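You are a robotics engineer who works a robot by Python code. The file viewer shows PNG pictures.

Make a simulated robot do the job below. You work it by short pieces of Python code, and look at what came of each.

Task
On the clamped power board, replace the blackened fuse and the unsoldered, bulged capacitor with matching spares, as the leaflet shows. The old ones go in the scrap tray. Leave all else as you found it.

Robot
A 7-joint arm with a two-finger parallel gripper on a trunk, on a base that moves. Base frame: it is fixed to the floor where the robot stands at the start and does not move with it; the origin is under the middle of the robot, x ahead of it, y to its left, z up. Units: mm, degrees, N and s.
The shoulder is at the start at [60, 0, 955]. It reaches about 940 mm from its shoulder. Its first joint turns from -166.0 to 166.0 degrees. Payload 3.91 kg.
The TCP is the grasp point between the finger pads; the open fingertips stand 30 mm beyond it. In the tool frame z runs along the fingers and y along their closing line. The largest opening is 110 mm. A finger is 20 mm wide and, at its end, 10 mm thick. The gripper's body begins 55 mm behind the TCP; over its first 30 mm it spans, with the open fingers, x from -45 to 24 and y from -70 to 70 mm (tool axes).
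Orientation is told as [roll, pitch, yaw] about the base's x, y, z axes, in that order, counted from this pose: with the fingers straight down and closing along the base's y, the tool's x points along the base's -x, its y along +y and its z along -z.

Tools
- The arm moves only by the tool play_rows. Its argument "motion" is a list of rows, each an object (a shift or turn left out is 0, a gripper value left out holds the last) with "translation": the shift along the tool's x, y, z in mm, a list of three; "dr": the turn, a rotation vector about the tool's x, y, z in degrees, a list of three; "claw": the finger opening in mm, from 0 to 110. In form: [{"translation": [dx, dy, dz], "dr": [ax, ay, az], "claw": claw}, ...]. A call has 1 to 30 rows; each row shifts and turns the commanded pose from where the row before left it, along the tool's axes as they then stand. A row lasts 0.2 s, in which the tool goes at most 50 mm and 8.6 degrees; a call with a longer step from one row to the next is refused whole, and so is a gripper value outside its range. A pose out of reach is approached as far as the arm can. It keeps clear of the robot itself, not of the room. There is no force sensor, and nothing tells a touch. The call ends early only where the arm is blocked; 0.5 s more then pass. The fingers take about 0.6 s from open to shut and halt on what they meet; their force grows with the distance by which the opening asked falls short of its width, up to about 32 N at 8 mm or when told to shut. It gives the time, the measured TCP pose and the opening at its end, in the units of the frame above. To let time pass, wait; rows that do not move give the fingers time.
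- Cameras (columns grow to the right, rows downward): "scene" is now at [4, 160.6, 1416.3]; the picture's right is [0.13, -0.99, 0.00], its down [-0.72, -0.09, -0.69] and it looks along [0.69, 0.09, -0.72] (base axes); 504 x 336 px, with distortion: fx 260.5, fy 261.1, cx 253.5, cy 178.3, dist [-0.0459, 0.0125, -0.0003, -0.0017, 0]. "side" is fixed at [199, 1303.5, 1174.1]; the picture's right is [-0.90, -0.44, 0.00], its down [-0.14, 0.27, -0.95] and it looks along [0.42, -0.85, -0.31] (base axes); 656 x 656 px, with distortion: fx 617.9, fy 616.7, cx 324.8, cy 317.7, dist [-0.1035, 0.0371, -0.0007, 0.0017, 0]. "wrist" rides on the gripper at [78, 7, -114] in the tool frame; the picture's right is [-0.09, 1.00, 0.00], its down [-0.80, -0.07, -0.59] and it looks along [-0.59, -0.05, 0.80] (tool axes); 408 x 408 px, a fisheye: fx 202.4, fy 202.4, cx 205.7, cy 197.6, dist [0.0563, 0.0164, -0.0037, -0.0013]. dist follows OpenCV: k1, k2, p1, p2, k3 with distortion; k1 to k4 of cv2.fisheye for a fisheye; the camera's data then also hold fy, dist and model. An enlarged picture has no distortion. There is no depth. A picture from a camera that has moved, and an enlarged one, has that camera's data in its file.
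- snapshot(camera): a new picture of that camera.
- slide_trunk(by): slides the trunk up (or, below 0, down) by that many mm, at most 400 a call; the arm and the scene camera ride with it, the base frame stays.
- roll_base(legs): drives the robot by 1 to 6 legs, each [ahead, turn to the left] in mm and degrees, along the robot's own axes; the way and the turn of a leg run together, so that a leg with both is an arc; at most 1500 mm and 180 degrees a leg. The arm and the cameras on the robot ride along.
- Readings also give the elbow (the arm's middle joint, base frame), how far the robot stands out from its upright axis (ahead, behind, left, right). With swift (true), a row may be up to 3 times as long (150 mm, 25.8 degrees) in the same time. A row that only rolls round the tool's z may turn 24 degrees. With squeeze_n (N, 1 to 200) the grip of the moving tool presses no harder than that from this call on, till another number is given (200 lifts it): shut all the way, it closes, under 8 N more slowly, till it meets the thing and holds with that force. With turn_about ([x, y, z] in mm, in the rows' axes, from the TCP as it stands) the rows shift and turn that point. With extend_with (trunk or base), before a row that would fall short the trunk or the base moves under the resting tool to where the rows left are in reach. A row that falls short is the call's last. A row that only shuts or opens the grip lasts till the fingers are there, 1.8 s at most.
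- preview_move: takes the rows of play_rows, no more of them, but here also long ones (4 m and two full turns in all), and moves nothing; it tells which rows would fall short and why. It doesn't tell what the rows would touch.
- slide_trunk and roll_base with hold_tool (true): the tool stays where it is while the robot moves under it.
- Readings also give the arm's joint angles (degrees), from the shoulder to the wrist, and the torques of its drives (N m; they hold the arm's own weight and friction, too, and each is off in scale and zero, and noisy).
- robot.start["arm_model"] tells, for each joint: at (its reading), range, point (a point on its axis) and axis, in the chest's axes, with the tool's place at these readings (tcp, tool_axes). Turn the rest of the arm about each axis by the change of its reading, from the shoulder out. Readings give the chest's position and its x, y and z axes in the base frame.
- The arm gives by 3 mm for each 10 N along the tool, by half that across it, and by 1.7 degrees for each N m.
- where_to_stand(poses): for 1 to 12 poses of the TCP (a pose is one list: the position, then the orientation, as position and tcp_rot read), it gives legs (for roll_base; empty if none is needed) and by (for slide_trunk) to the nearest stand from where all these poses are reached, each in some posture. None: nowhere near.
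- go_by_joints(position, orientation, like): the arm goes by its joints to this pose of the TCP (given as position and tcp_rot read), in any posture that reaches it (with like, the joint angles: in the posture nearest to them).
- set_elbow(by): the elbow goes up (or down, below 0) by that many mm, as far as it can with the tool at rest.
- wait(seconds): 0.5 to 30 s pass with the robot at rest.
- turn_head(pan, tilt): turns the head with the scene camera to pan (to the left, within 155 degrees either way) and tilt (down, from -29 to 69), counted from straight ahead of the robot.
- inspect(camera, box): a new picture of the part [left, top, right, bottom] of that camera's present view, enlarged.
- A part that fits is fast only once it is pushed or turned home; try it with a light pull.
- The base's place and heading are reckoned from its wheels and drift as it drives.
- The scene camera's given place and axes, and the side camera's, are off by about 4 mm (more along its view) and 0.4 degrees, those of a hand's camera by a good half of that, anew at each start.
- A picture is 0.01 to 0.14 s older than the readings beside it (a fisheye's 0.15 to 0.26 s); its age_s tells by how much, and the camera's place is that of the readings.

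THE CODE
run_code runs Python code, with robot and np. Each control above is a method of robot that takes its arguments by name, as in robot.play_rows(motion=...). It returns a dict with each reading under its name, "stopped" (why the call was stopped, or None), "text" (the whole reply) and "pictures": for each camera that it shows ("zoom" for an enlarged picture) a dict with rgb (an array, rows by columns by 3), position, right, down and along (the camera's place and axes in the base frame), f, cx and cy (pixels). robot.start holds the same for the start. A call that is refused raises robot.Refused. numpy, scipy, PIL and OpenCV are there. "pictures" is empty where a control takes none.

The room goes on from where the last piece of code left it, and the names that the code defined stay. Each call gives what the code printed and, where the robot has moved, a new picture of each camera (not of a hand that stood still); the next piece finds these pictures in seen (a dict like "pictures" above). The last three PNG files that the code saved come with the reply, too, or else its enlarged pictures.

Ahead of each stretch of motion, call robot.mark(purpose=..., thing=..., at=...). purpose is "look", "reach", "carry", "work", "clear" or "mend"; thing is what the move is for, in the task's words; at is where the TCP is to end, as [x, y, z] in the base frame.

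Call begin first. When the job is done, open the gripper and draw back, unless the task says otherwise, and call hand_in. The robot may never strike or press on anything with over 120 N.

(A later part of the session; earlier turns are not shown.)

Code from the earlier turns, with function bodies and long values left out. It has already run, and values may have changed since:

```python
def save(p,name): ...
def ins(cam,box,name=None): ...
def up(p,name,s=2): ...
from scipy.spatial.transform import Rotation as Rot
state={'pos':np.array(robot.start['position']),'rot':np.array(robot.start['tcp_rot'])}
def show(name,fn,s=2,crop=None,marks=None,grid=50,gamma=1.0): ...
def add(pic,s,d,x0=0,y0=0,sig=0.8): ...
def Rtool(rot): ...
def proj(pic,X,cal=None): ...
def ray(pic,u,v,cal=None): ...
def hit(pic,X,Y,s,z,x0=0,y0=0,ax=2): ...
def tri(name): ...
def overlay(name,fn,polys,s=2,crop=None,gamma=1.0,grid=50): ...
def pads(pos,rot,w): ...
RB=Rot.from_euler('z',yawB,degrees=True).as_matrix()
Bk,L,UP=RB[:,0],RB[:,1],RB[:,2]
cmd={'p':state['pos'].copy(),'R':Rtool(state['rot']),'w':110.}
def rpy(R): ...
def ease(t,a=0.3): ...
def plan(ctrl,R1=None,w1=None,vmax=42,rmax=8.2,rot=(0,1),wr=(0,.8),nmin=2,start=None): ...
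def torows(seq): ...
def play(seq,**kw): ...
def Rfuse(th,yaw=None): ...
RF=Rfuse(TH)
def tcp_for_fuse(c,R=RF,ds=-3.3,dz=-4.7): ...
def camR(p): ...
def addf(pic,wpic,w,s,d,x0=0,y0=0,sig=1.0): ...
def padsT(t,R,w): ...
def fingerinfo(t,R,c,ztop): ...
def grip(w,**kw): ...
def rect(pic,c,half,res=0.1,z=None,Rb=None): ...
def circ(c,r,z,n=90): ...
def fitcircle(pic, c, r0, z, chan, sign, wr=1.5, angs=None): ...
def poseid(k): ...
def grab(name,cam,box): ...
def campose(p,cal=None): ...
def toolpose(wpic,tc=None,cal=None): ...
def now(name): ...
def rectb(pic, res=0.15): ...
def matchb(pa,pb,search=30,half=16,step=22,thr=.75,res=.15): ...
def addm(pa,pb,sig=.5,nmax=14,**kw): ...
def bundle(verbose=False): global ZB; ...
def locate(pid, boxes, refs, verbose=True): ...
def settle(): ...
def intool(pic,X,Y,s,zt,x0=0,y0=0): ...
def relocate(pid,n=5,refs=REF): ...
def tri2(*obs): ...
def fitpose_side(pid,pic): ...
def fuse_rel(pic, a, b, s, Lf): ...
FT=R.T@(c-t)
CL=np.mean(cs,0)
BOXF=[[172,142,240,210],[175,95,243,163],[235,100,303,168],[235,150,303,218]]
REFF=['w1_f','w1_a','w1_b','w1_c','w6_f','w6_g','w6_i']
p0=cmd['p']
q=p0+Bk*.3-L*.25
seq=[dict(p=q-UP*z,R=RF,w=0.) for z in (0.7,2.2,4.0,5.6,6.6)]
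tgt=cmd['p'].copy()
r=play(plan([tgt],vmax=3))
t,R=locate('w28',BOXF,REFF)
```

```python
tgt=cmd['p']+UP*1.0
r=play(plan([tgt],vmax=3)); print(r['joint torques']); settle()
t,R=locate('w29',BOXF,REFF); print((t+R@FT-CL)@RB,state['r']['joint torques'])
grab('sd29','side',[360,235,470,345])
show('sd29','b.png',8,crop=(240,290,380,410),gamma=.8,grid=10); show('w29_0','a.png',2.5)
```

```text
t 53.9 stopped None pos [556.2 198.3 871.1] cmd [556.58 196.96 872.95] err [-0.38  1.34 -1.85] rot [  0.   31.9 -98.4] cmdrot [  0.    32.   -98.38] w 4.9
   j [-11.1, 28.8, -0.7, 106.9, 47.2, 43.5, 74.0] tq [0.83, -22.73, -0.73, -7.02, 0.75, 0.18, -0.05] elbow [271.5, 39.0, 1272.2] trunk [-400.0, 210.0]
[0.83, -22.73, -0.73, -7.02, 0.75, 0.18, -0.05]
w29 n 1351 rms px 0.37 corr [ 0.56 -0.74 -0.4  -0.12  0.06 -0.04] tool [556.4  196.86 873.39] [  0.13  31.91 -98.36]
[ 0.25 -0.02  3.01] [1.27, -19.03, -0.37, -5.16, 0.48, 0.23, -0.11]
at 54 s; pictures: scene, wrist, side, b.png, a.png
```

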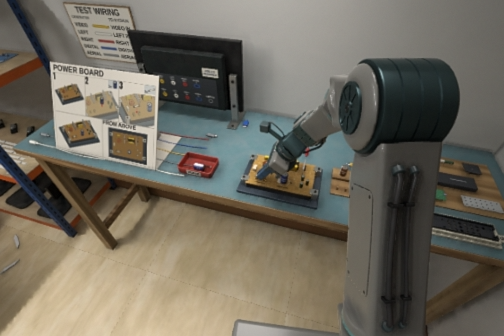

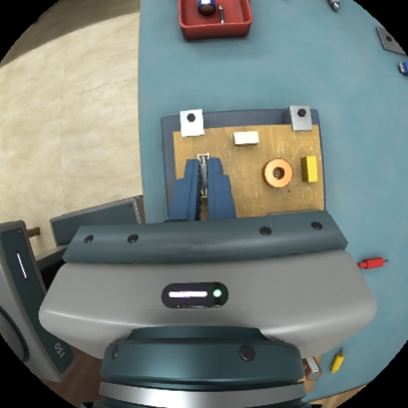

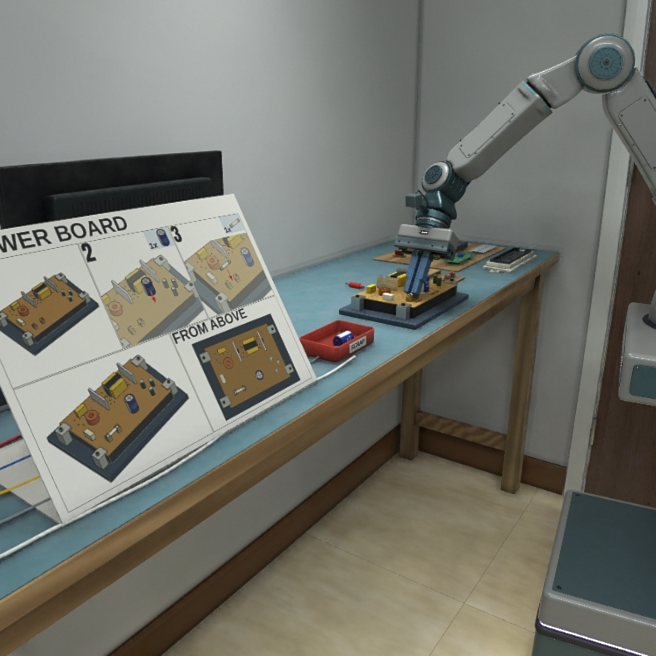

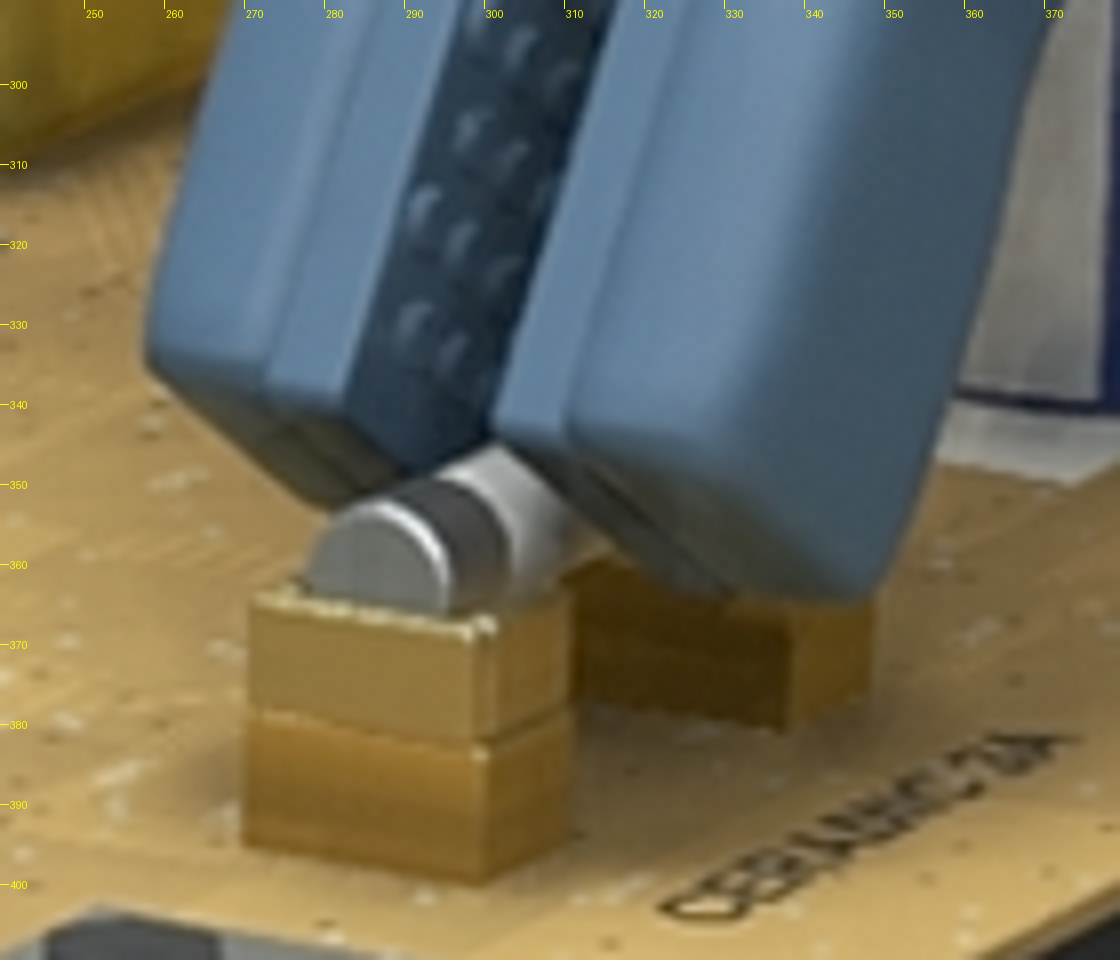

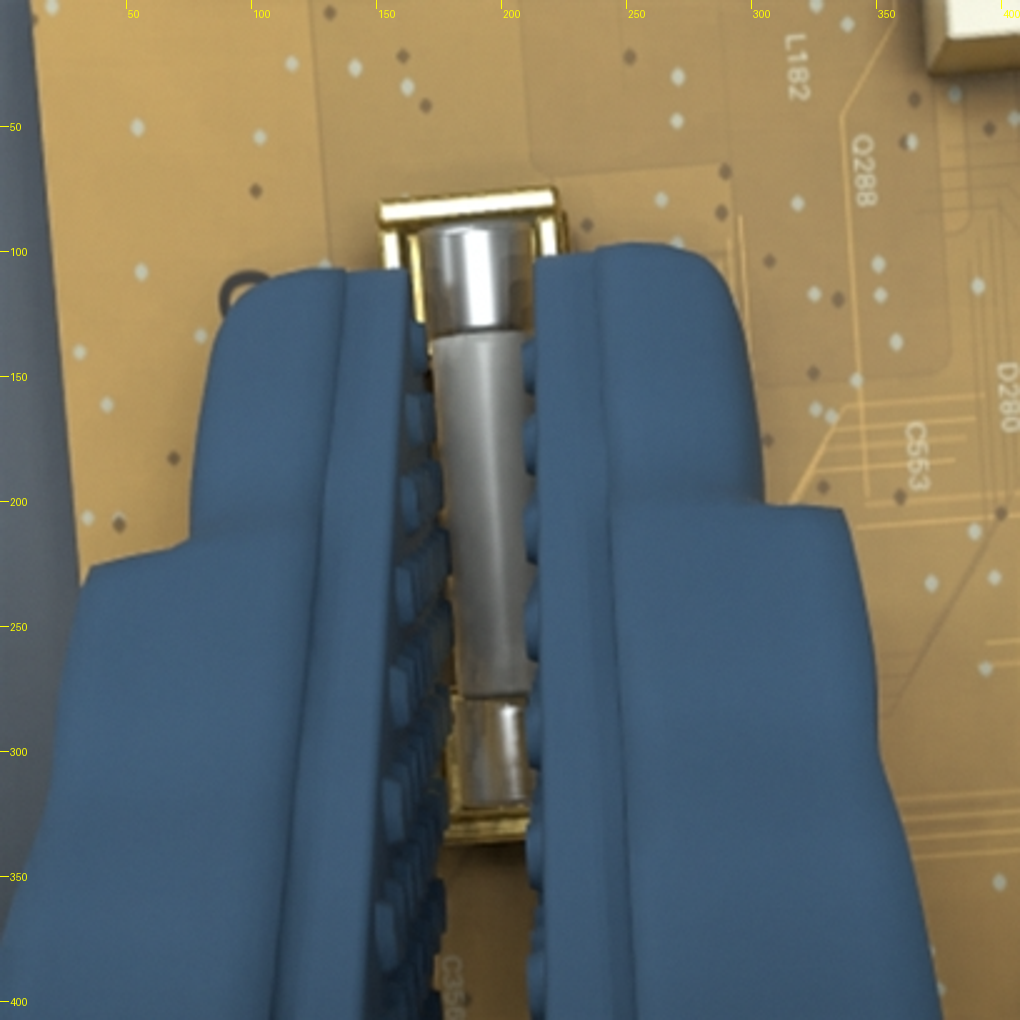

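```python
robot.mark(purpose='mend',thing='spare ceramic fuse',at=[556.1,196.9,870.9])
p0=cmd['p'].copy(); p0[:2]=[556.5,196.96]
seq=[dict(p=np.array([p0[0],p0[1],z]),R=RF,w=0.) for z in (876,881,885,886,885,881.5,878,876.2)]
r=play(seq); settle()
t,R=locate('w30',BOXF,REFF); print((t+R@FT-CL)@RB,state['r']['joint torques'])
grab('sd30','side',[360,235,470,345])
show('sd30','b.png',8,crop=(240,290,380,410),gamma=.8,grid=10); show('w30_0','a.png',2.5)
```

```text
t 56.3 stopped None pos [555.6 197.1 876.7] cmd [556.5  196.96 876.2 ] err [-0.9   0.14  0.5 ] rot [  0.2  32.  -98.4] cmdrot [  0.    32.   -98.38] w 4.9
   j [-11.2, 28.4, -0.8, 106.8, 47.0, 43.9, 74.4] tq [0.72, -18.92, 0.22, -4.84, 0.53, 0.17, -0.15] elbow [271.8, 40.5, 1269.9] trunk [-400.0, 210.0]
w30 n 1352 rms px 0.36 corr [-0.6  -0.09  1.72 -0.1   0.01  0.  ] tool [555.53 196.84 875.2 ] [  0.04  31.9  -98.38]
[-0.66 -0.16  4.81] [0.79, -19.73, -0.56, -5.55, 0.41, 0.15, -0.09]
at 57 s; pictures: scene, wrist, side, b.png, a.png
```

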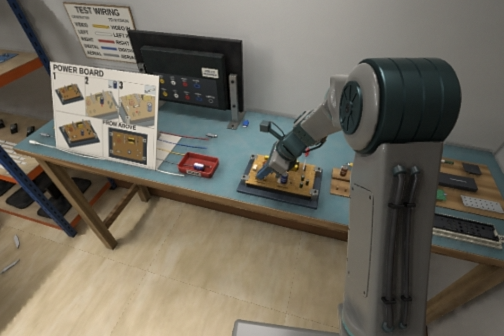

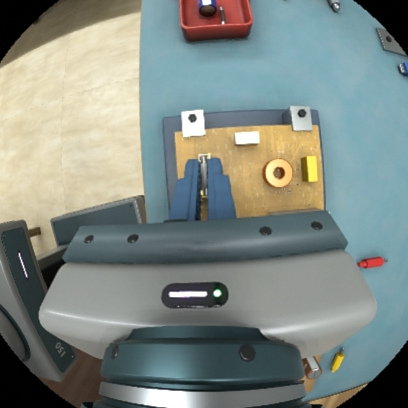

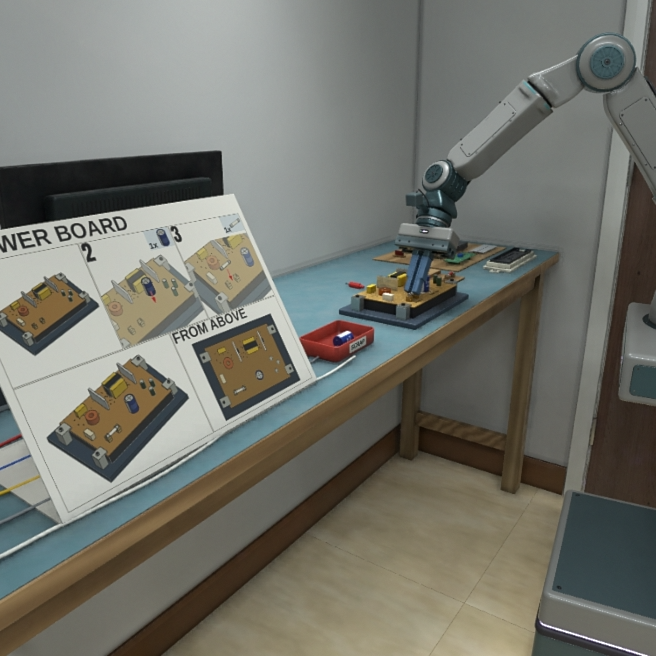

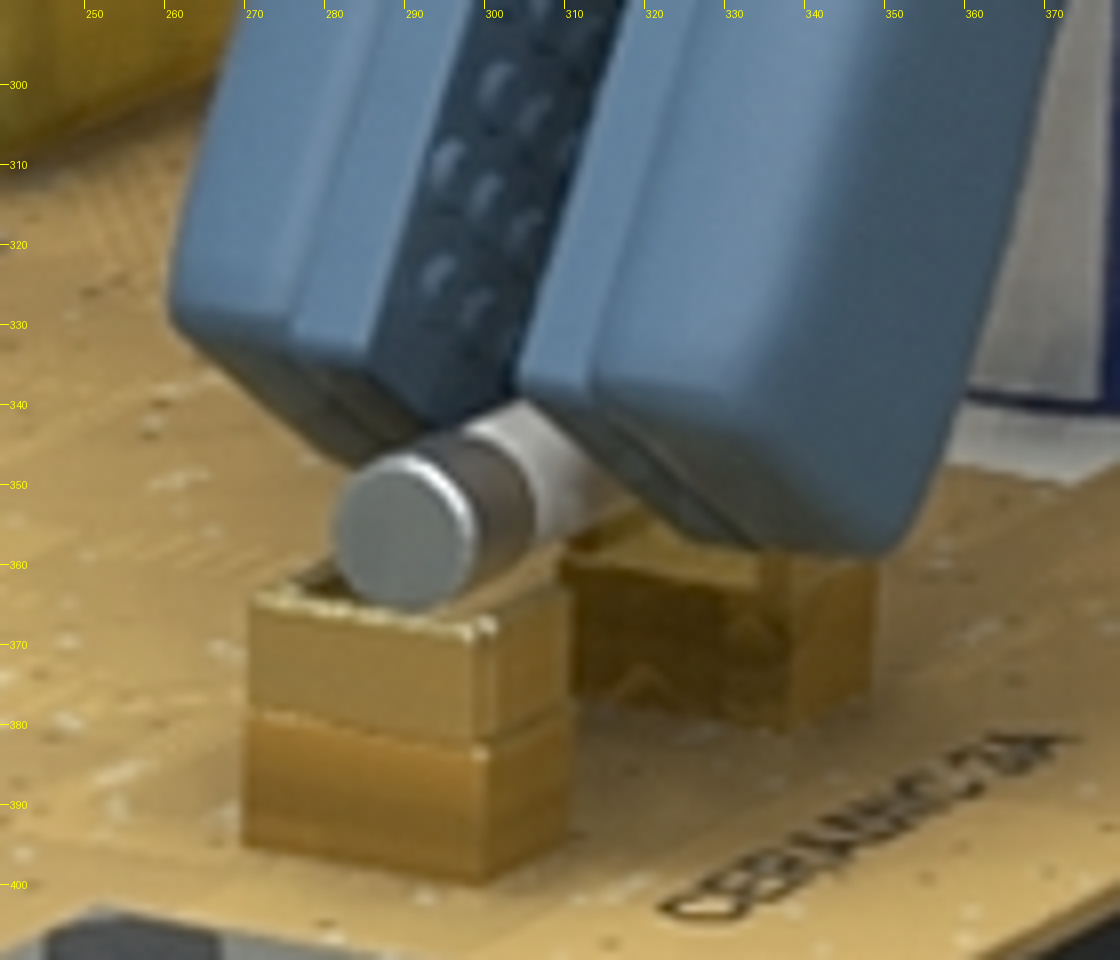

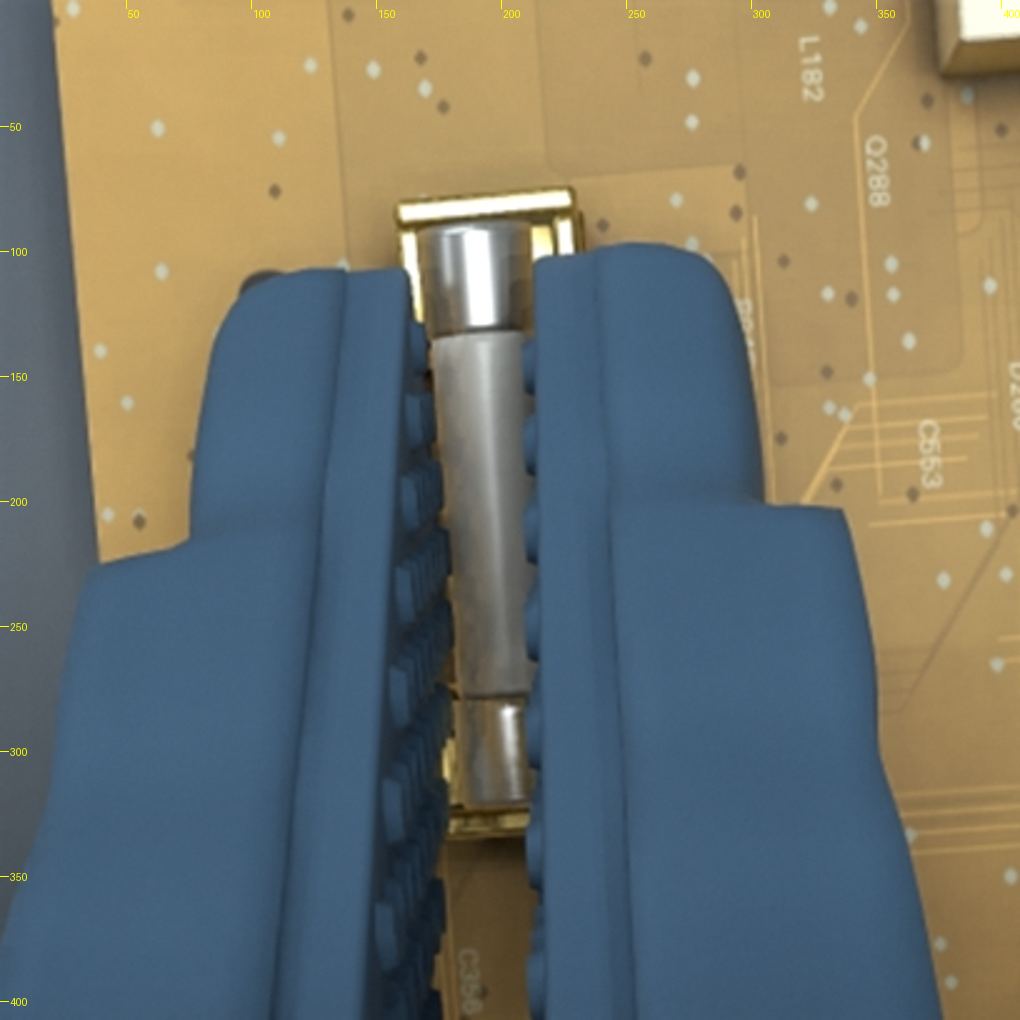

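```python
robot.mark(purpose='work',thing='spare ceramic fuse',at=[556.1,196.9,870.9])
seq=[dict(p=np.array([556.7,196.96,z]),R=RF,w=0.) for z in (875.2,873.5,871.6,869.7,868,866.8,866.3)]
r=play(seq); settle()
t,R=locate('w31',BOXF,REFF); print((t+R@FT-CL)@RB,state['r']['joint torques'])
grab('sd31','side',[360,235,470,345])
show('sd31','b.png',8,crop=(240,290,380,410),gamma=.8,grid=10); show('w31_0','a.png',2.5)
```

```text
t 58.3 stopped None pos [555.6 196.7 870.5] cmd [556.7  196.96 866.3 ] err [-1.1  -0.26  4.2 ] rot [  0.4  32.2 -98.1] cmdrot [  0.    32.   -98.38] w 4.9
   j [-10.7, 28.9, -0.4, 107.2, 48.0, 43.0, 73.0] tq [1.79, -12.35, -0.65, -1.32, -0.56, -0.14, -0.11] elbow [273.8, 41.8, 1271.0] trunk [-400.0, 210.0]
w31 n 1287 rms px 0.37 corr [-0.31  0.96 -0.77 -0.07 -0.11  0.04] tool [555.8  196.47 870.65] [  0.45  32.31 -98.21]
[-0.17 -0.3   0.34] [1.32, -12.93, -1.51, -1.44, -0.72, -0.05, -0.05]
at 59 s; pictures: scene, wrist, side, b.png, a.png
```

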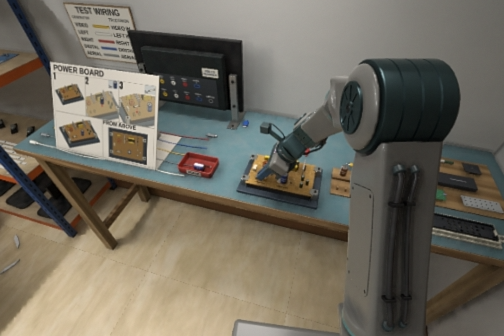

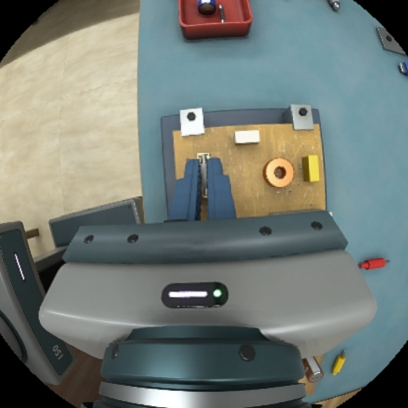

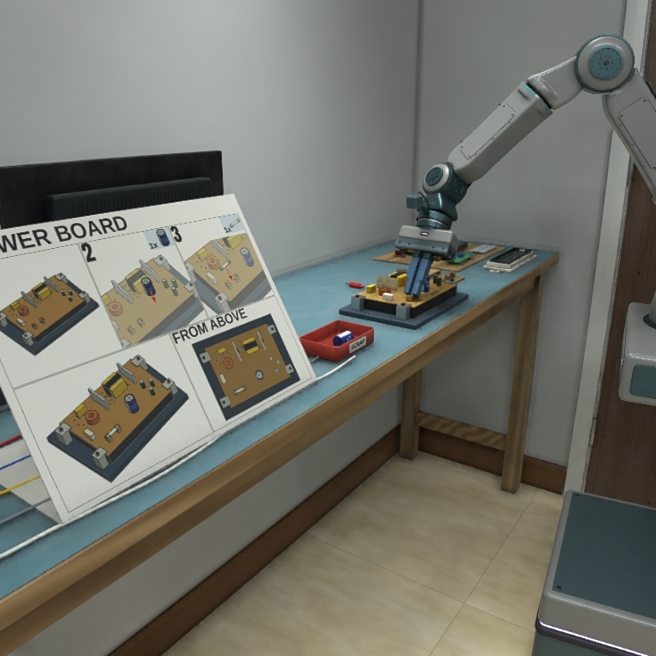

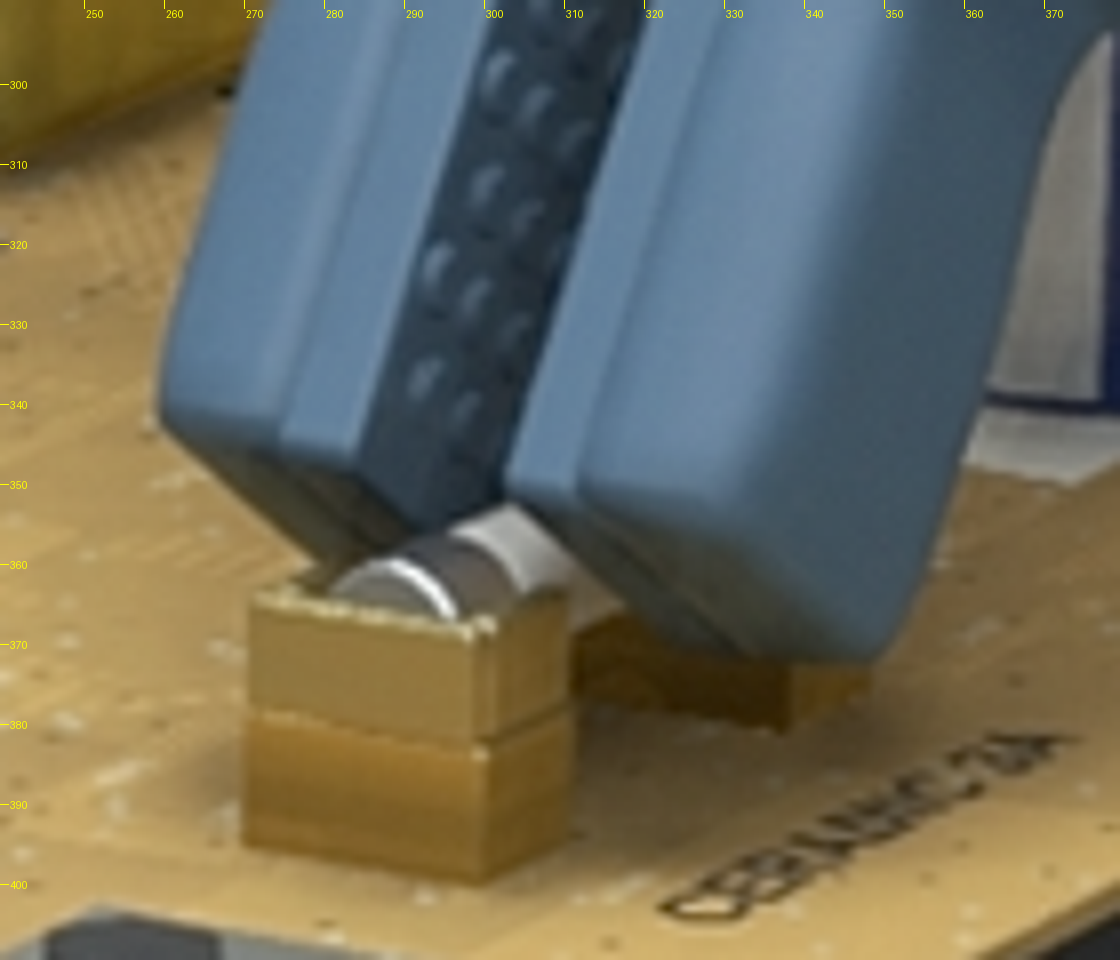

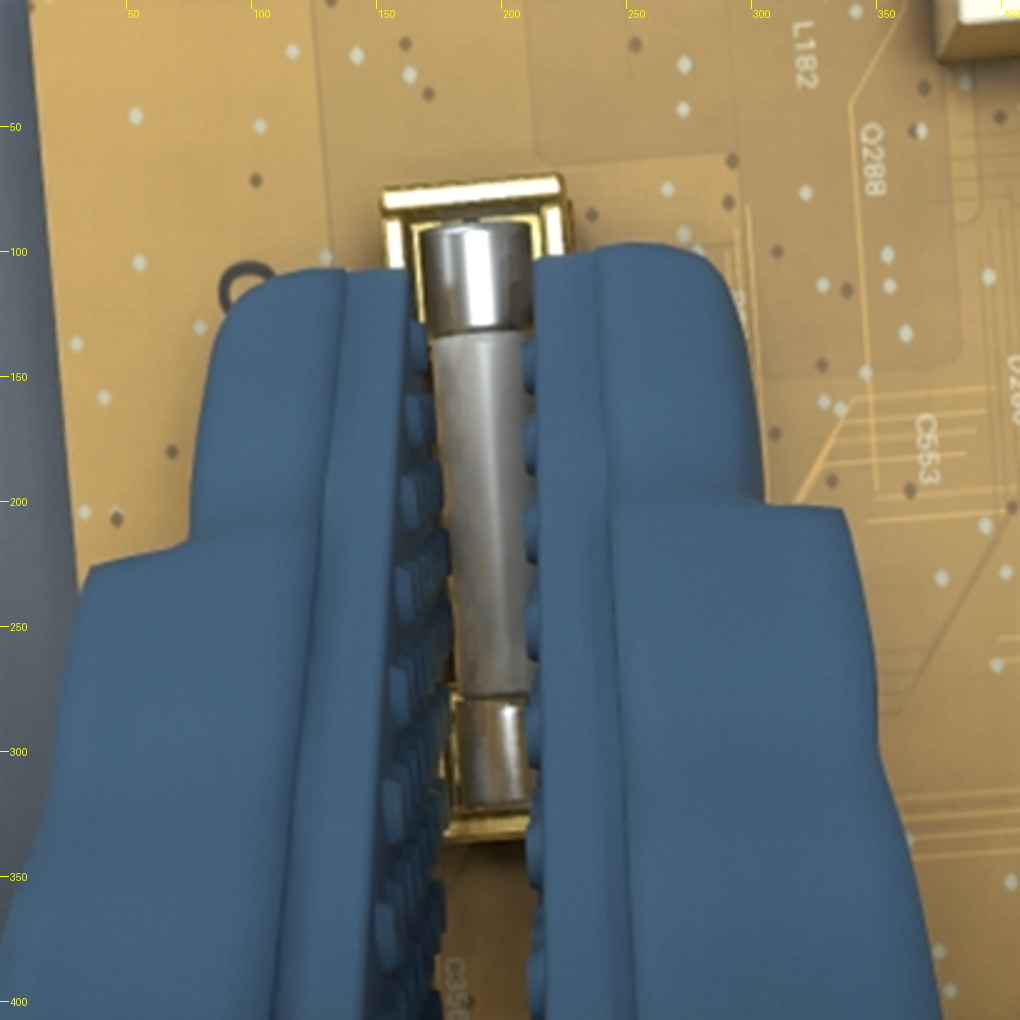

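```python
tgt=np.array([556.4,196.8,871.45])
robot.mark(purpose='work',thing='spare ceramic fuse',at=[round(float(x),1) for x in tgt])
r=play(plan([tgt],vmax=2.5)); print(r['joint torques']); settle()
t,R=locate('w32',BOXF,REFF); print((t+R@FT-CL)@RB,state['r']['joint torques'])
grab('sd32','side',[360,235,470,345])
show('sd32','b.png',8,crop=(240,290,380,410),gamma=.8,grid=10)
```

```text
t 59.6 stopped None pos [555.7 197.  870.6] cmd [556.4  196.8  871.45] err [-0.7   0.2  -0.85] rot [  0.3  32.1 -98.3] cmdrot [  0.    32.   -98.38] w 4.9
   j [-11.0, 28.7, -0.5, 107.1, 47.6, 43.1, 73.6] tq [0.8, -19.23, -0.81, -4.09, -0.1, 0.68, -0.07] elbow [269.5, 41.7, 1268.3] trunk [-400.0, 210.0]
[0.8, -19.23, -0.81, -4.09, -0.1, 0.68, -0.07]
w32 n 1309 rms px 0.4 corr [ 0.53  0.27 -0.11 -0.    0.01 -0.04] tool [555.98 196.93 870.96] [  0.28  32.   -98.33]
[-0.11  0.04  0.59] [1.25, -18.43, -0.26, -3.99, 0.08, 0.54, -0.11]
at 60 s; pictures: scene, wrist, side, b.png
```

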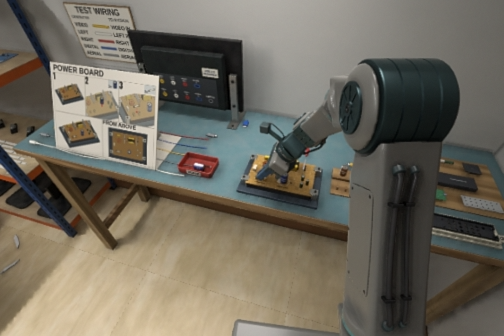

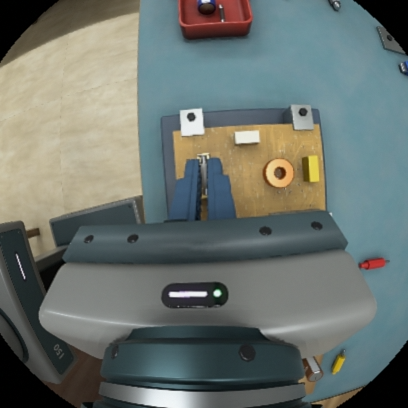

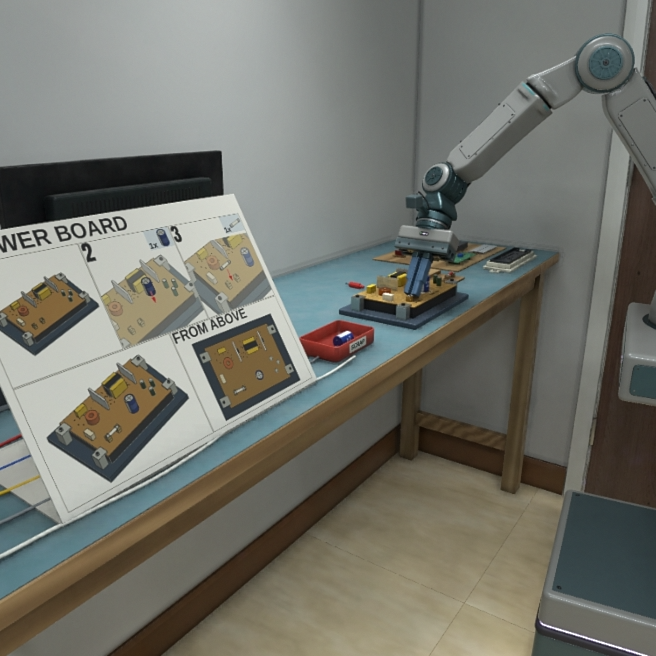

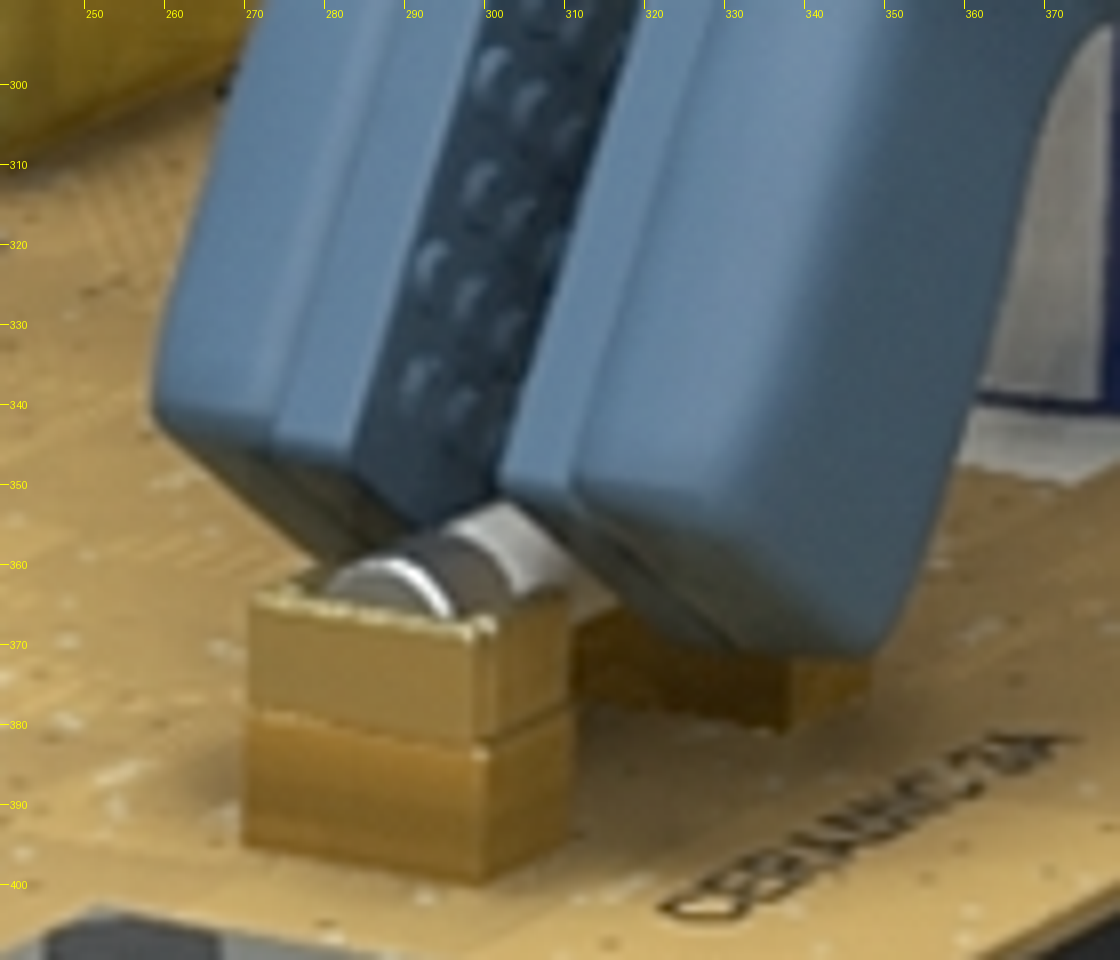

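```python
am=robot.start['arm_model']
def jac(j,pt_tool):
    pts=np.array(am['point'],float); ax=np.array(am['axis'],float); tcp=np.array(am['tcp'],float); Rt=np.array(am['tool_axes'],float).T
    for i in range(7):
        Q=Rot.from_rotvec(ax[i]/np.linalg.norm(ax[i])*np.radians(j[i]-am['at'][i])).as_matrix()
        pts[i+1:]=(pts[i+1:]-pts[i])@Q.T+pts[i]; ax[i+1:]=ax[i+1:]@Q.T; tcp=Q@(tcp-pts[i])+pts[i]; Rt=Q@Rt
    p=tcp+Rt@pt_tool
    return np.cross(ax,p-pts)/1000, tcp
J,tcp=jac(state['r']['joint angles'],FT); print(tcp+[0,0,955])
free=np.mean([[0.69,-19.58,0,-5.53,.55,.15,-.11],[0.98,-19.28,-.36,-5.02,.5,.09,-.08],[.8,-18.84,-.46,-5.48,.54,.12,-.13],[1.27,-19.03,-.37,-5.16,.48,.23,-.11],[.72,-18.92,.22,-4.84,.53,.17,-.15],[.79,-19.73,-.56,-5.55,.41,.15,-.09]],0)
W=1/np.array([.25,.35,.25,.25,.08,.08,.05])
def force(tq): return np.linalg.lstsq(J*W[:,None],(np.array(tq)-free)*W,rcond=None)[0]@RB
for n,tq in dict(press1=[1.25,-13,-1.15,-2.4,-.42,-.5,-.13],pull1=[1.07,-19.25,-.5,-5.25,.33,.08,-.12],pull2=[0.83,-22.73,-0.73,-7.02,0.75,0.18,-0.05],press2=[1.55,-12.6,-1.1,-1.4,-.64,-.1,-.08],now=[1.02,-18.83,-.53,-4.04,-.01,.61,-.09]).items(): print(n,force(tq))
```

```text
[555.63 197.26 872.2 ]
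press1 [  1.34   0.02 -11.72]
pull1 [ 0.05 -0.66 -0.14]
pull2 [ 0.22 -1.02  5.88]
press2 [ -0.71  -1.33 -11.69]
now [-2.67 -2.25 -0.14]
at 60 s; pictures: none, as the robot has not moved
```

```python
tgt=np.array([556.5,196.95,871.9])
r=play(plan([tgt],vmax=2.5)); print(force(r['joint torques'])); settle()
t,R=locate('w33',BOXF,REFF); print((t+R@FT-CL)@RB,force(state['r']['joint torques']))
grab('sd33','side',[360,235,470,345])
show('sd33','b.png',8,crop=(240,290,380,410),gamma=.8,grid=10)
```

```text
t 60.7 stopped None pos [555.8 197.2 870.8] cmd [556.5  196.95 871.9 ] err [-0.7   0.25 -1.1 ] rot [  0.3  32.1 -98.3] cmdrot [  0.    32.   -98.38] w 4.9
   j [-11.0, 28.7, -0.5, 107.1, 47.6, 43.2, 73.5] tq [2.08, -18.66, -0.95, -4.49, 0.07, 0.61, -0.12] elbow [269.5, 41.7, 1268.3] trunk [-400.0, 210.0]
[-2.34 -3.21  0.78]
w33 n 1310 rms px 0.42 corr [ 0.5   0.2  -0.12 -0.01  0.01 -0.04] tool [556.01 196.91 870.96] [  0.24  32.04 -98.31]
[-0.11  0.03  0.6 ] [-2.11 -2.83 -0.03]
at 61 s; pictures: scene, wrist, side, b.png
```

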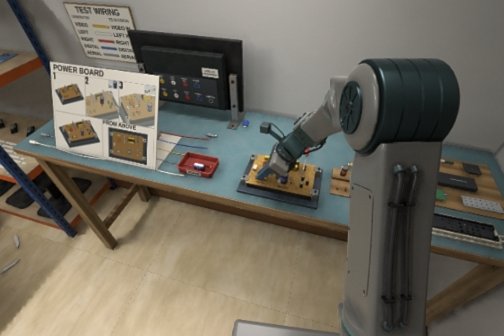

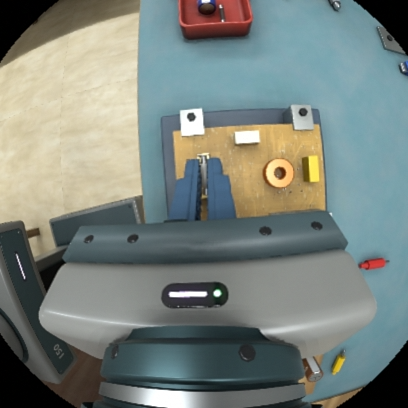

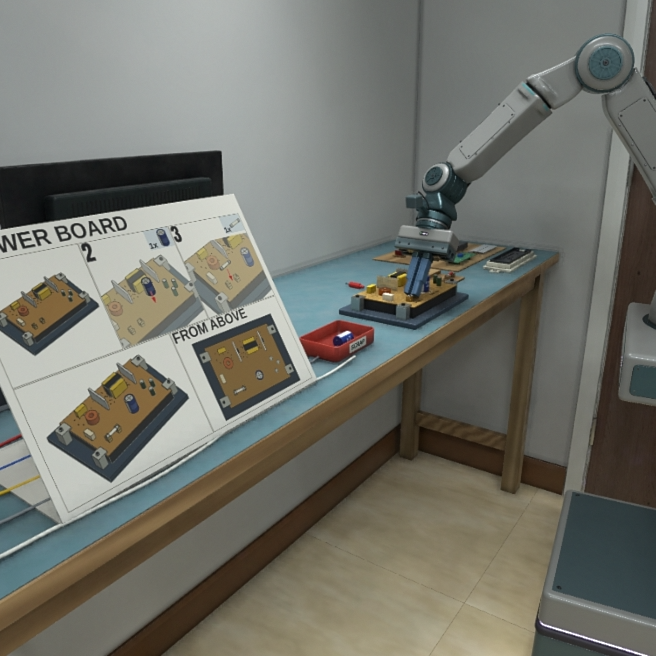

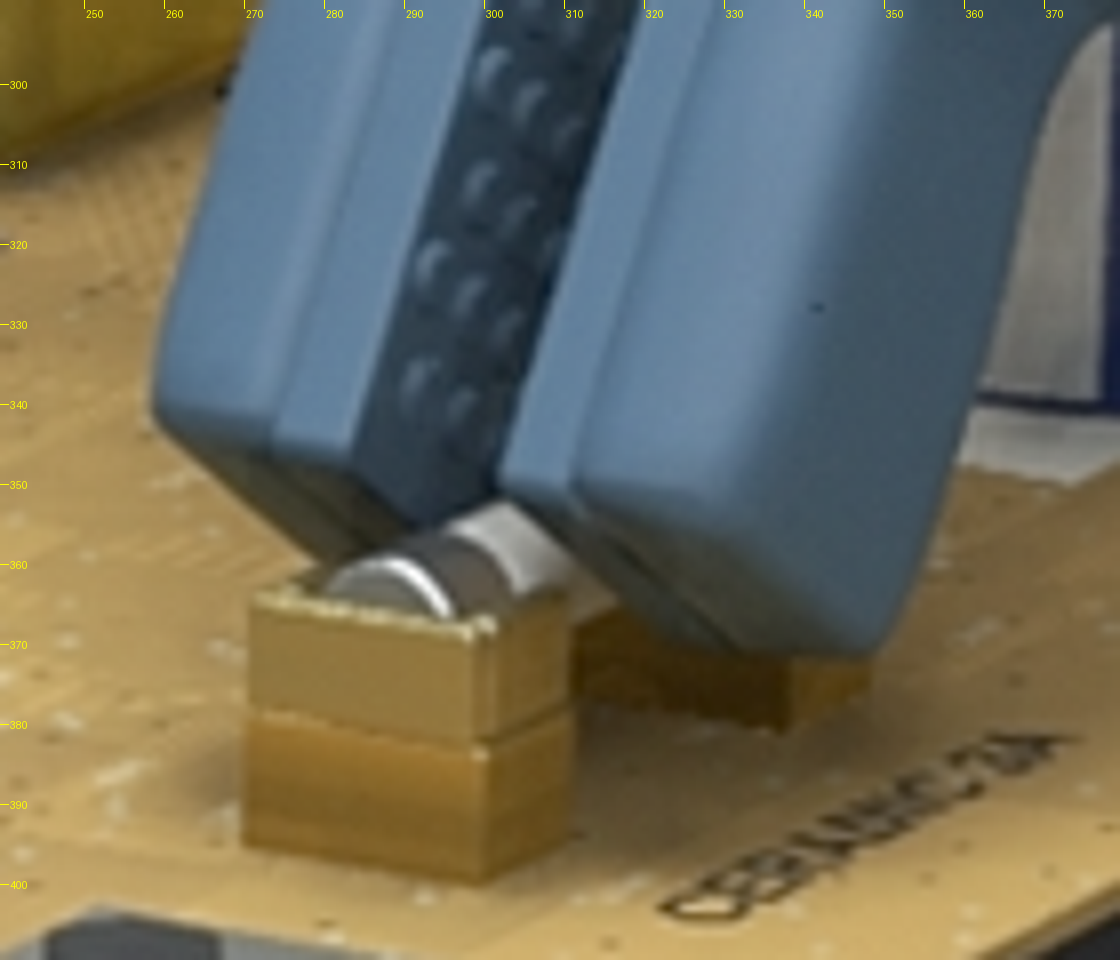

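```python
E=np.array([480,170,1000.])
robot.mark(purpose='clear',thing='spare ceramic fuse',at=[float(x) for x in E])
r=grip(16)
p0=cmd['p']
seq=plan([p0+UP*50,p0+UP*110,E],None,70,vmax=32,wr=(.4,.95),nmin=8)
r=play(seq); settle()
grab('scF','scene',[240,148,324,204]); show('scF','a.png',2.5)
grab('sdF','side',[350,235,460,345]); show('sdF','b.png',2)
grab('scFt','scene',[160,138,244,194]); show('scFt','c.png',2)
```

```text
t 61.8 stopped None pos [555.2 195.9 871.4] cmd [556.5  196.95 871.9 ] err [-1.3  -1.05 -0.5 ] rot [  0.3  32.1 -98.3] cmdrot [  0.    32.   -98.38] w 16.2
   j [-10.8, 28.7, -0.5, 107.3, 47.7, 43.2, 73.3] tq [0.6, -19.62, -0.74, -5.36, 0.34, 0.26, -0.02] elbow [270.7, 39.4, 1270.7] trunk [-400.0, 210.0]
t 63.9 stopped None pos [ 476.6  168.5 1000.8] cmd [ 480.  170. 1000.] err [-3.4 -1.5  0.8] rot [  0.3  32.1 -98.1] cmdrot [  0.    32.   -98.38] w 69.9
   j [-12.3, 7.7, -4.0, 114.2, 39.2, 54.8, 84.3] tq [0.82, -13.51, -0.66, -6.38, 0.46, 0.03, -0.04] elbow [145.7, 17.4, 1326.2] trunk [-400.0, 210.0]
at 64 s; pictures: scene, wrist, side, a.png, b.png, c.png
```

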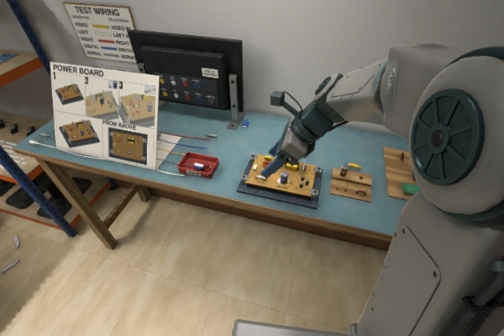

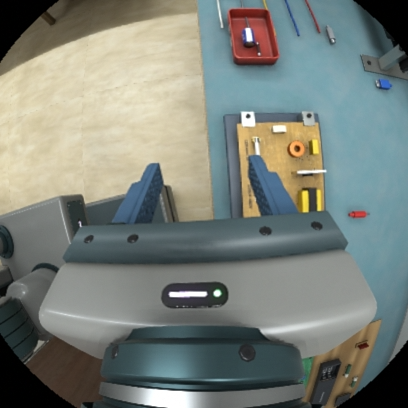

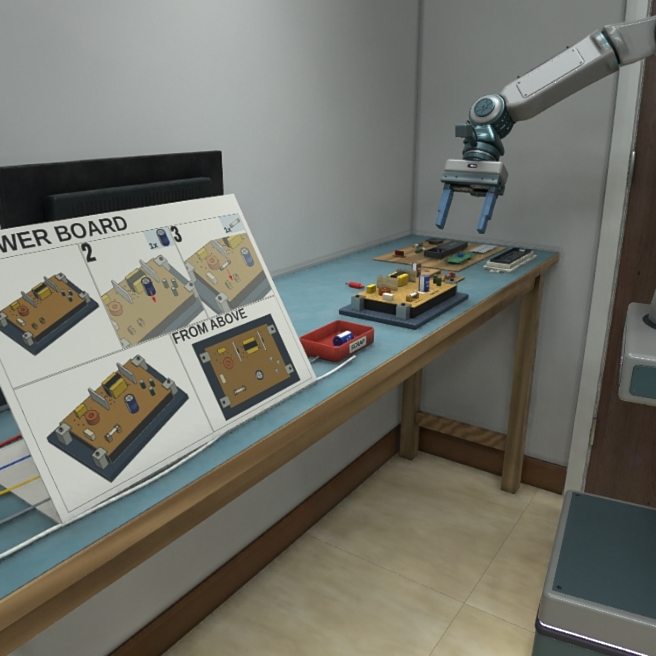

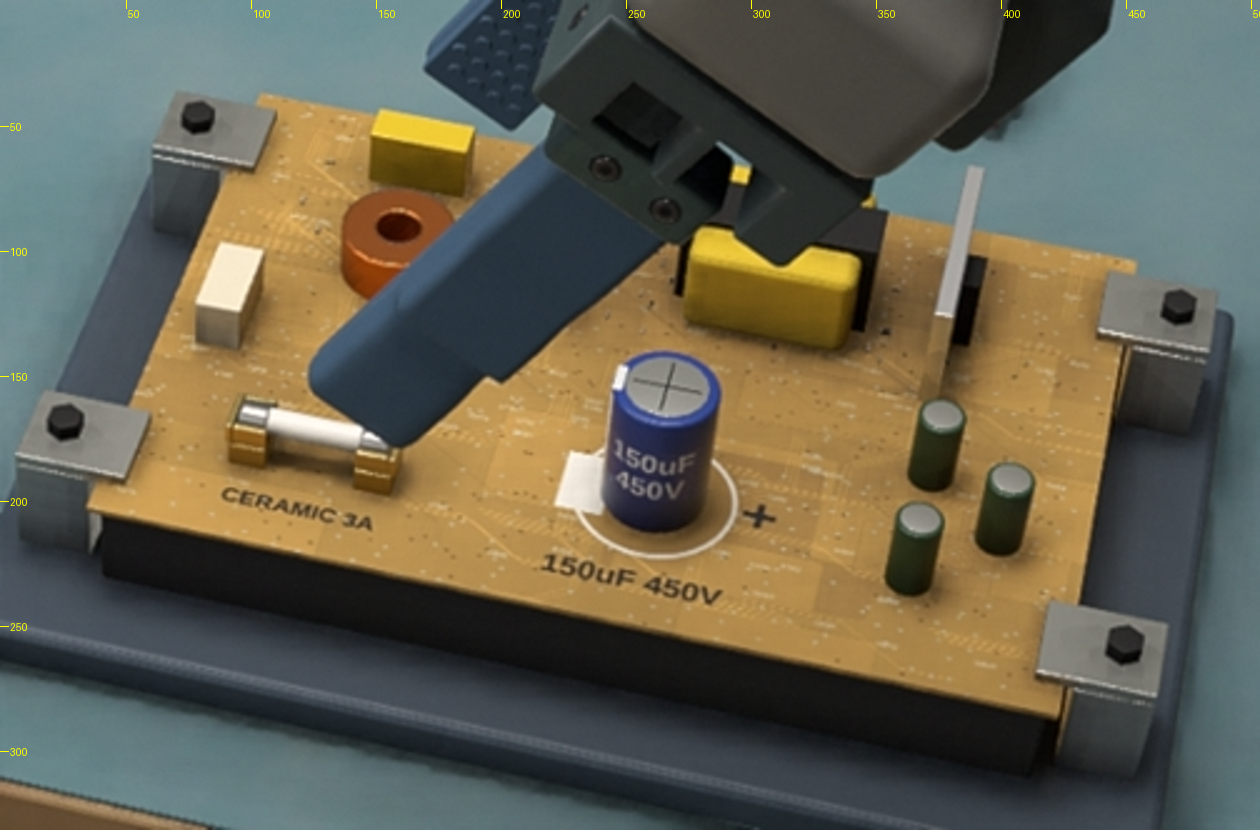

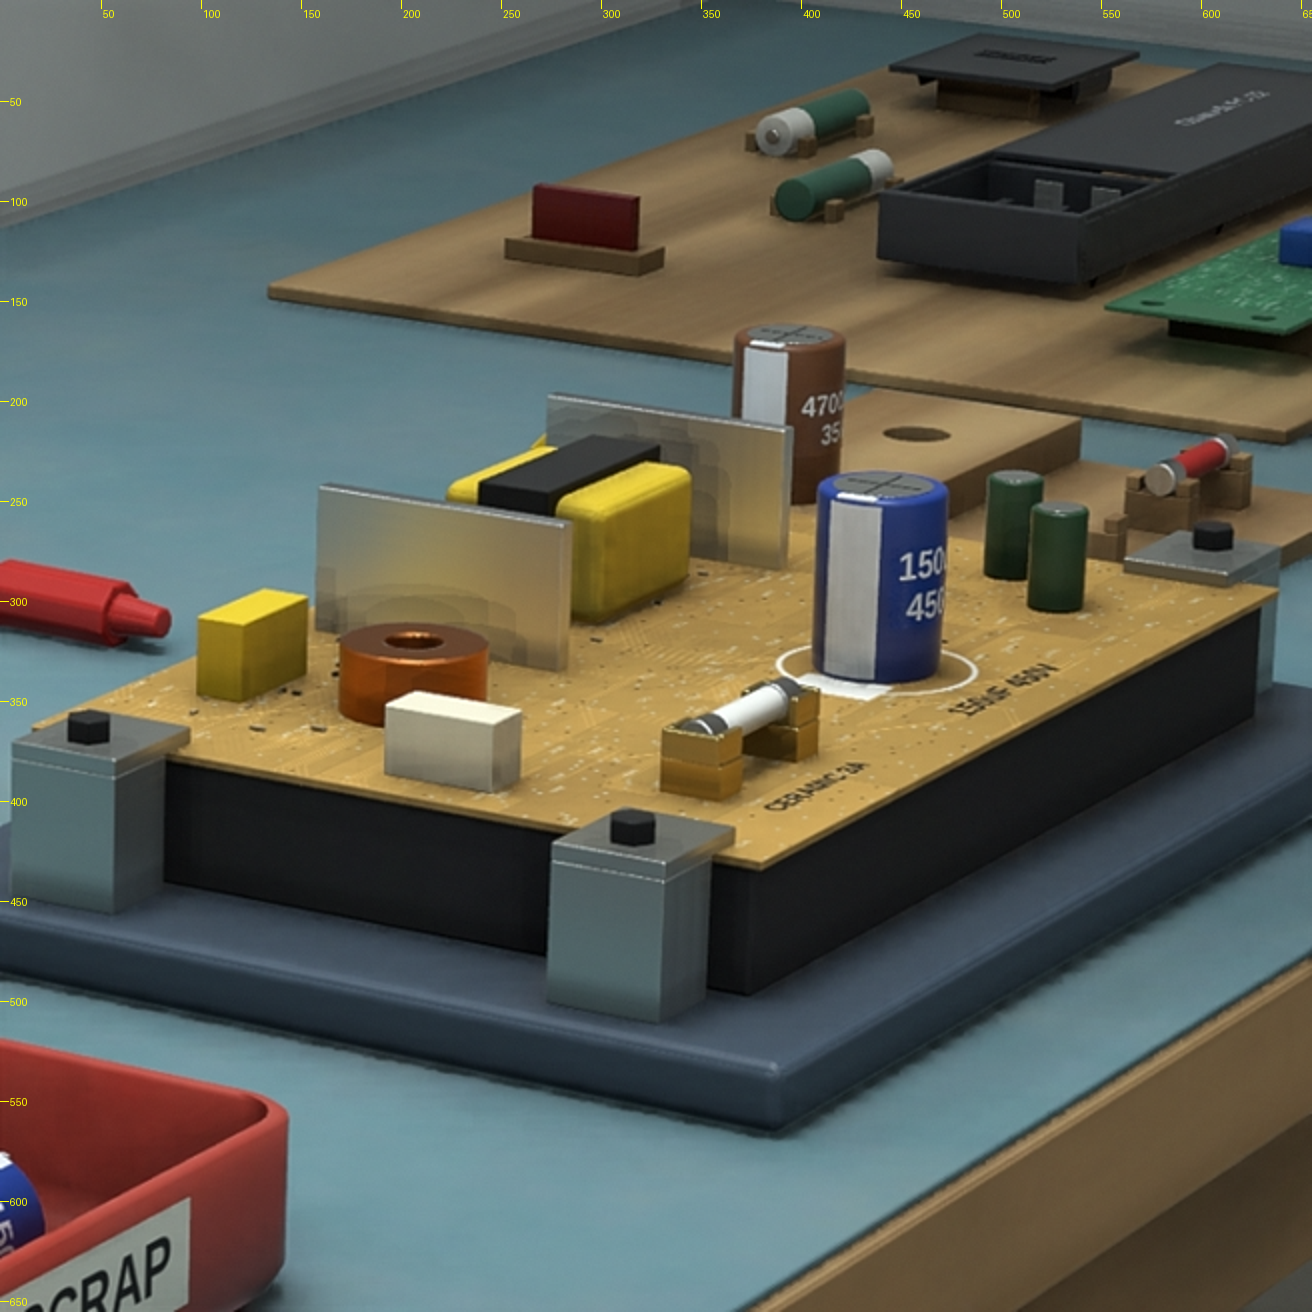

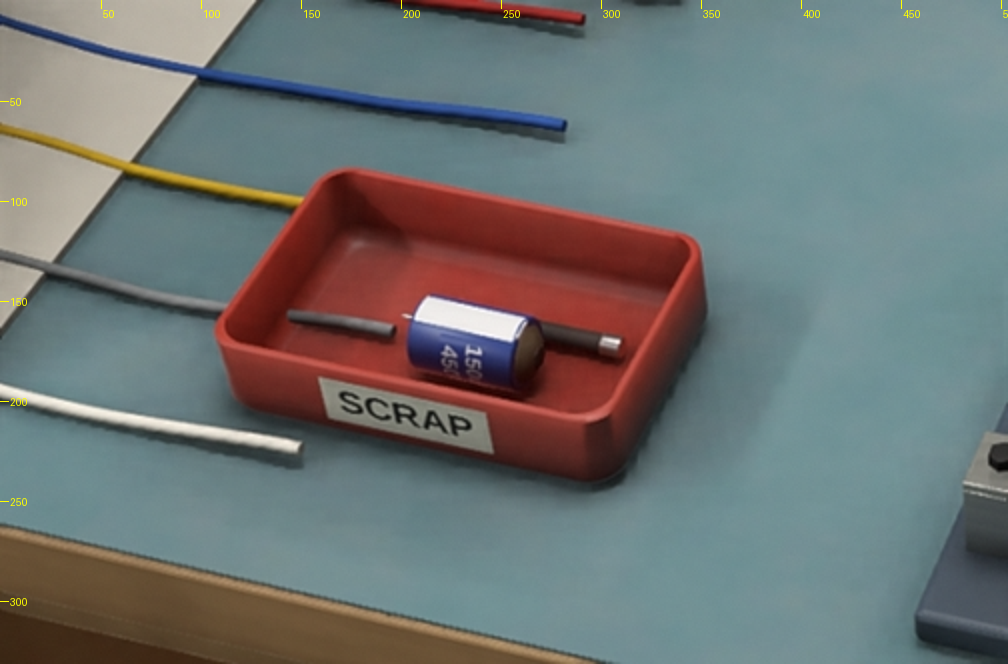

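Request:
hand_in()

```text
Handed in.
```

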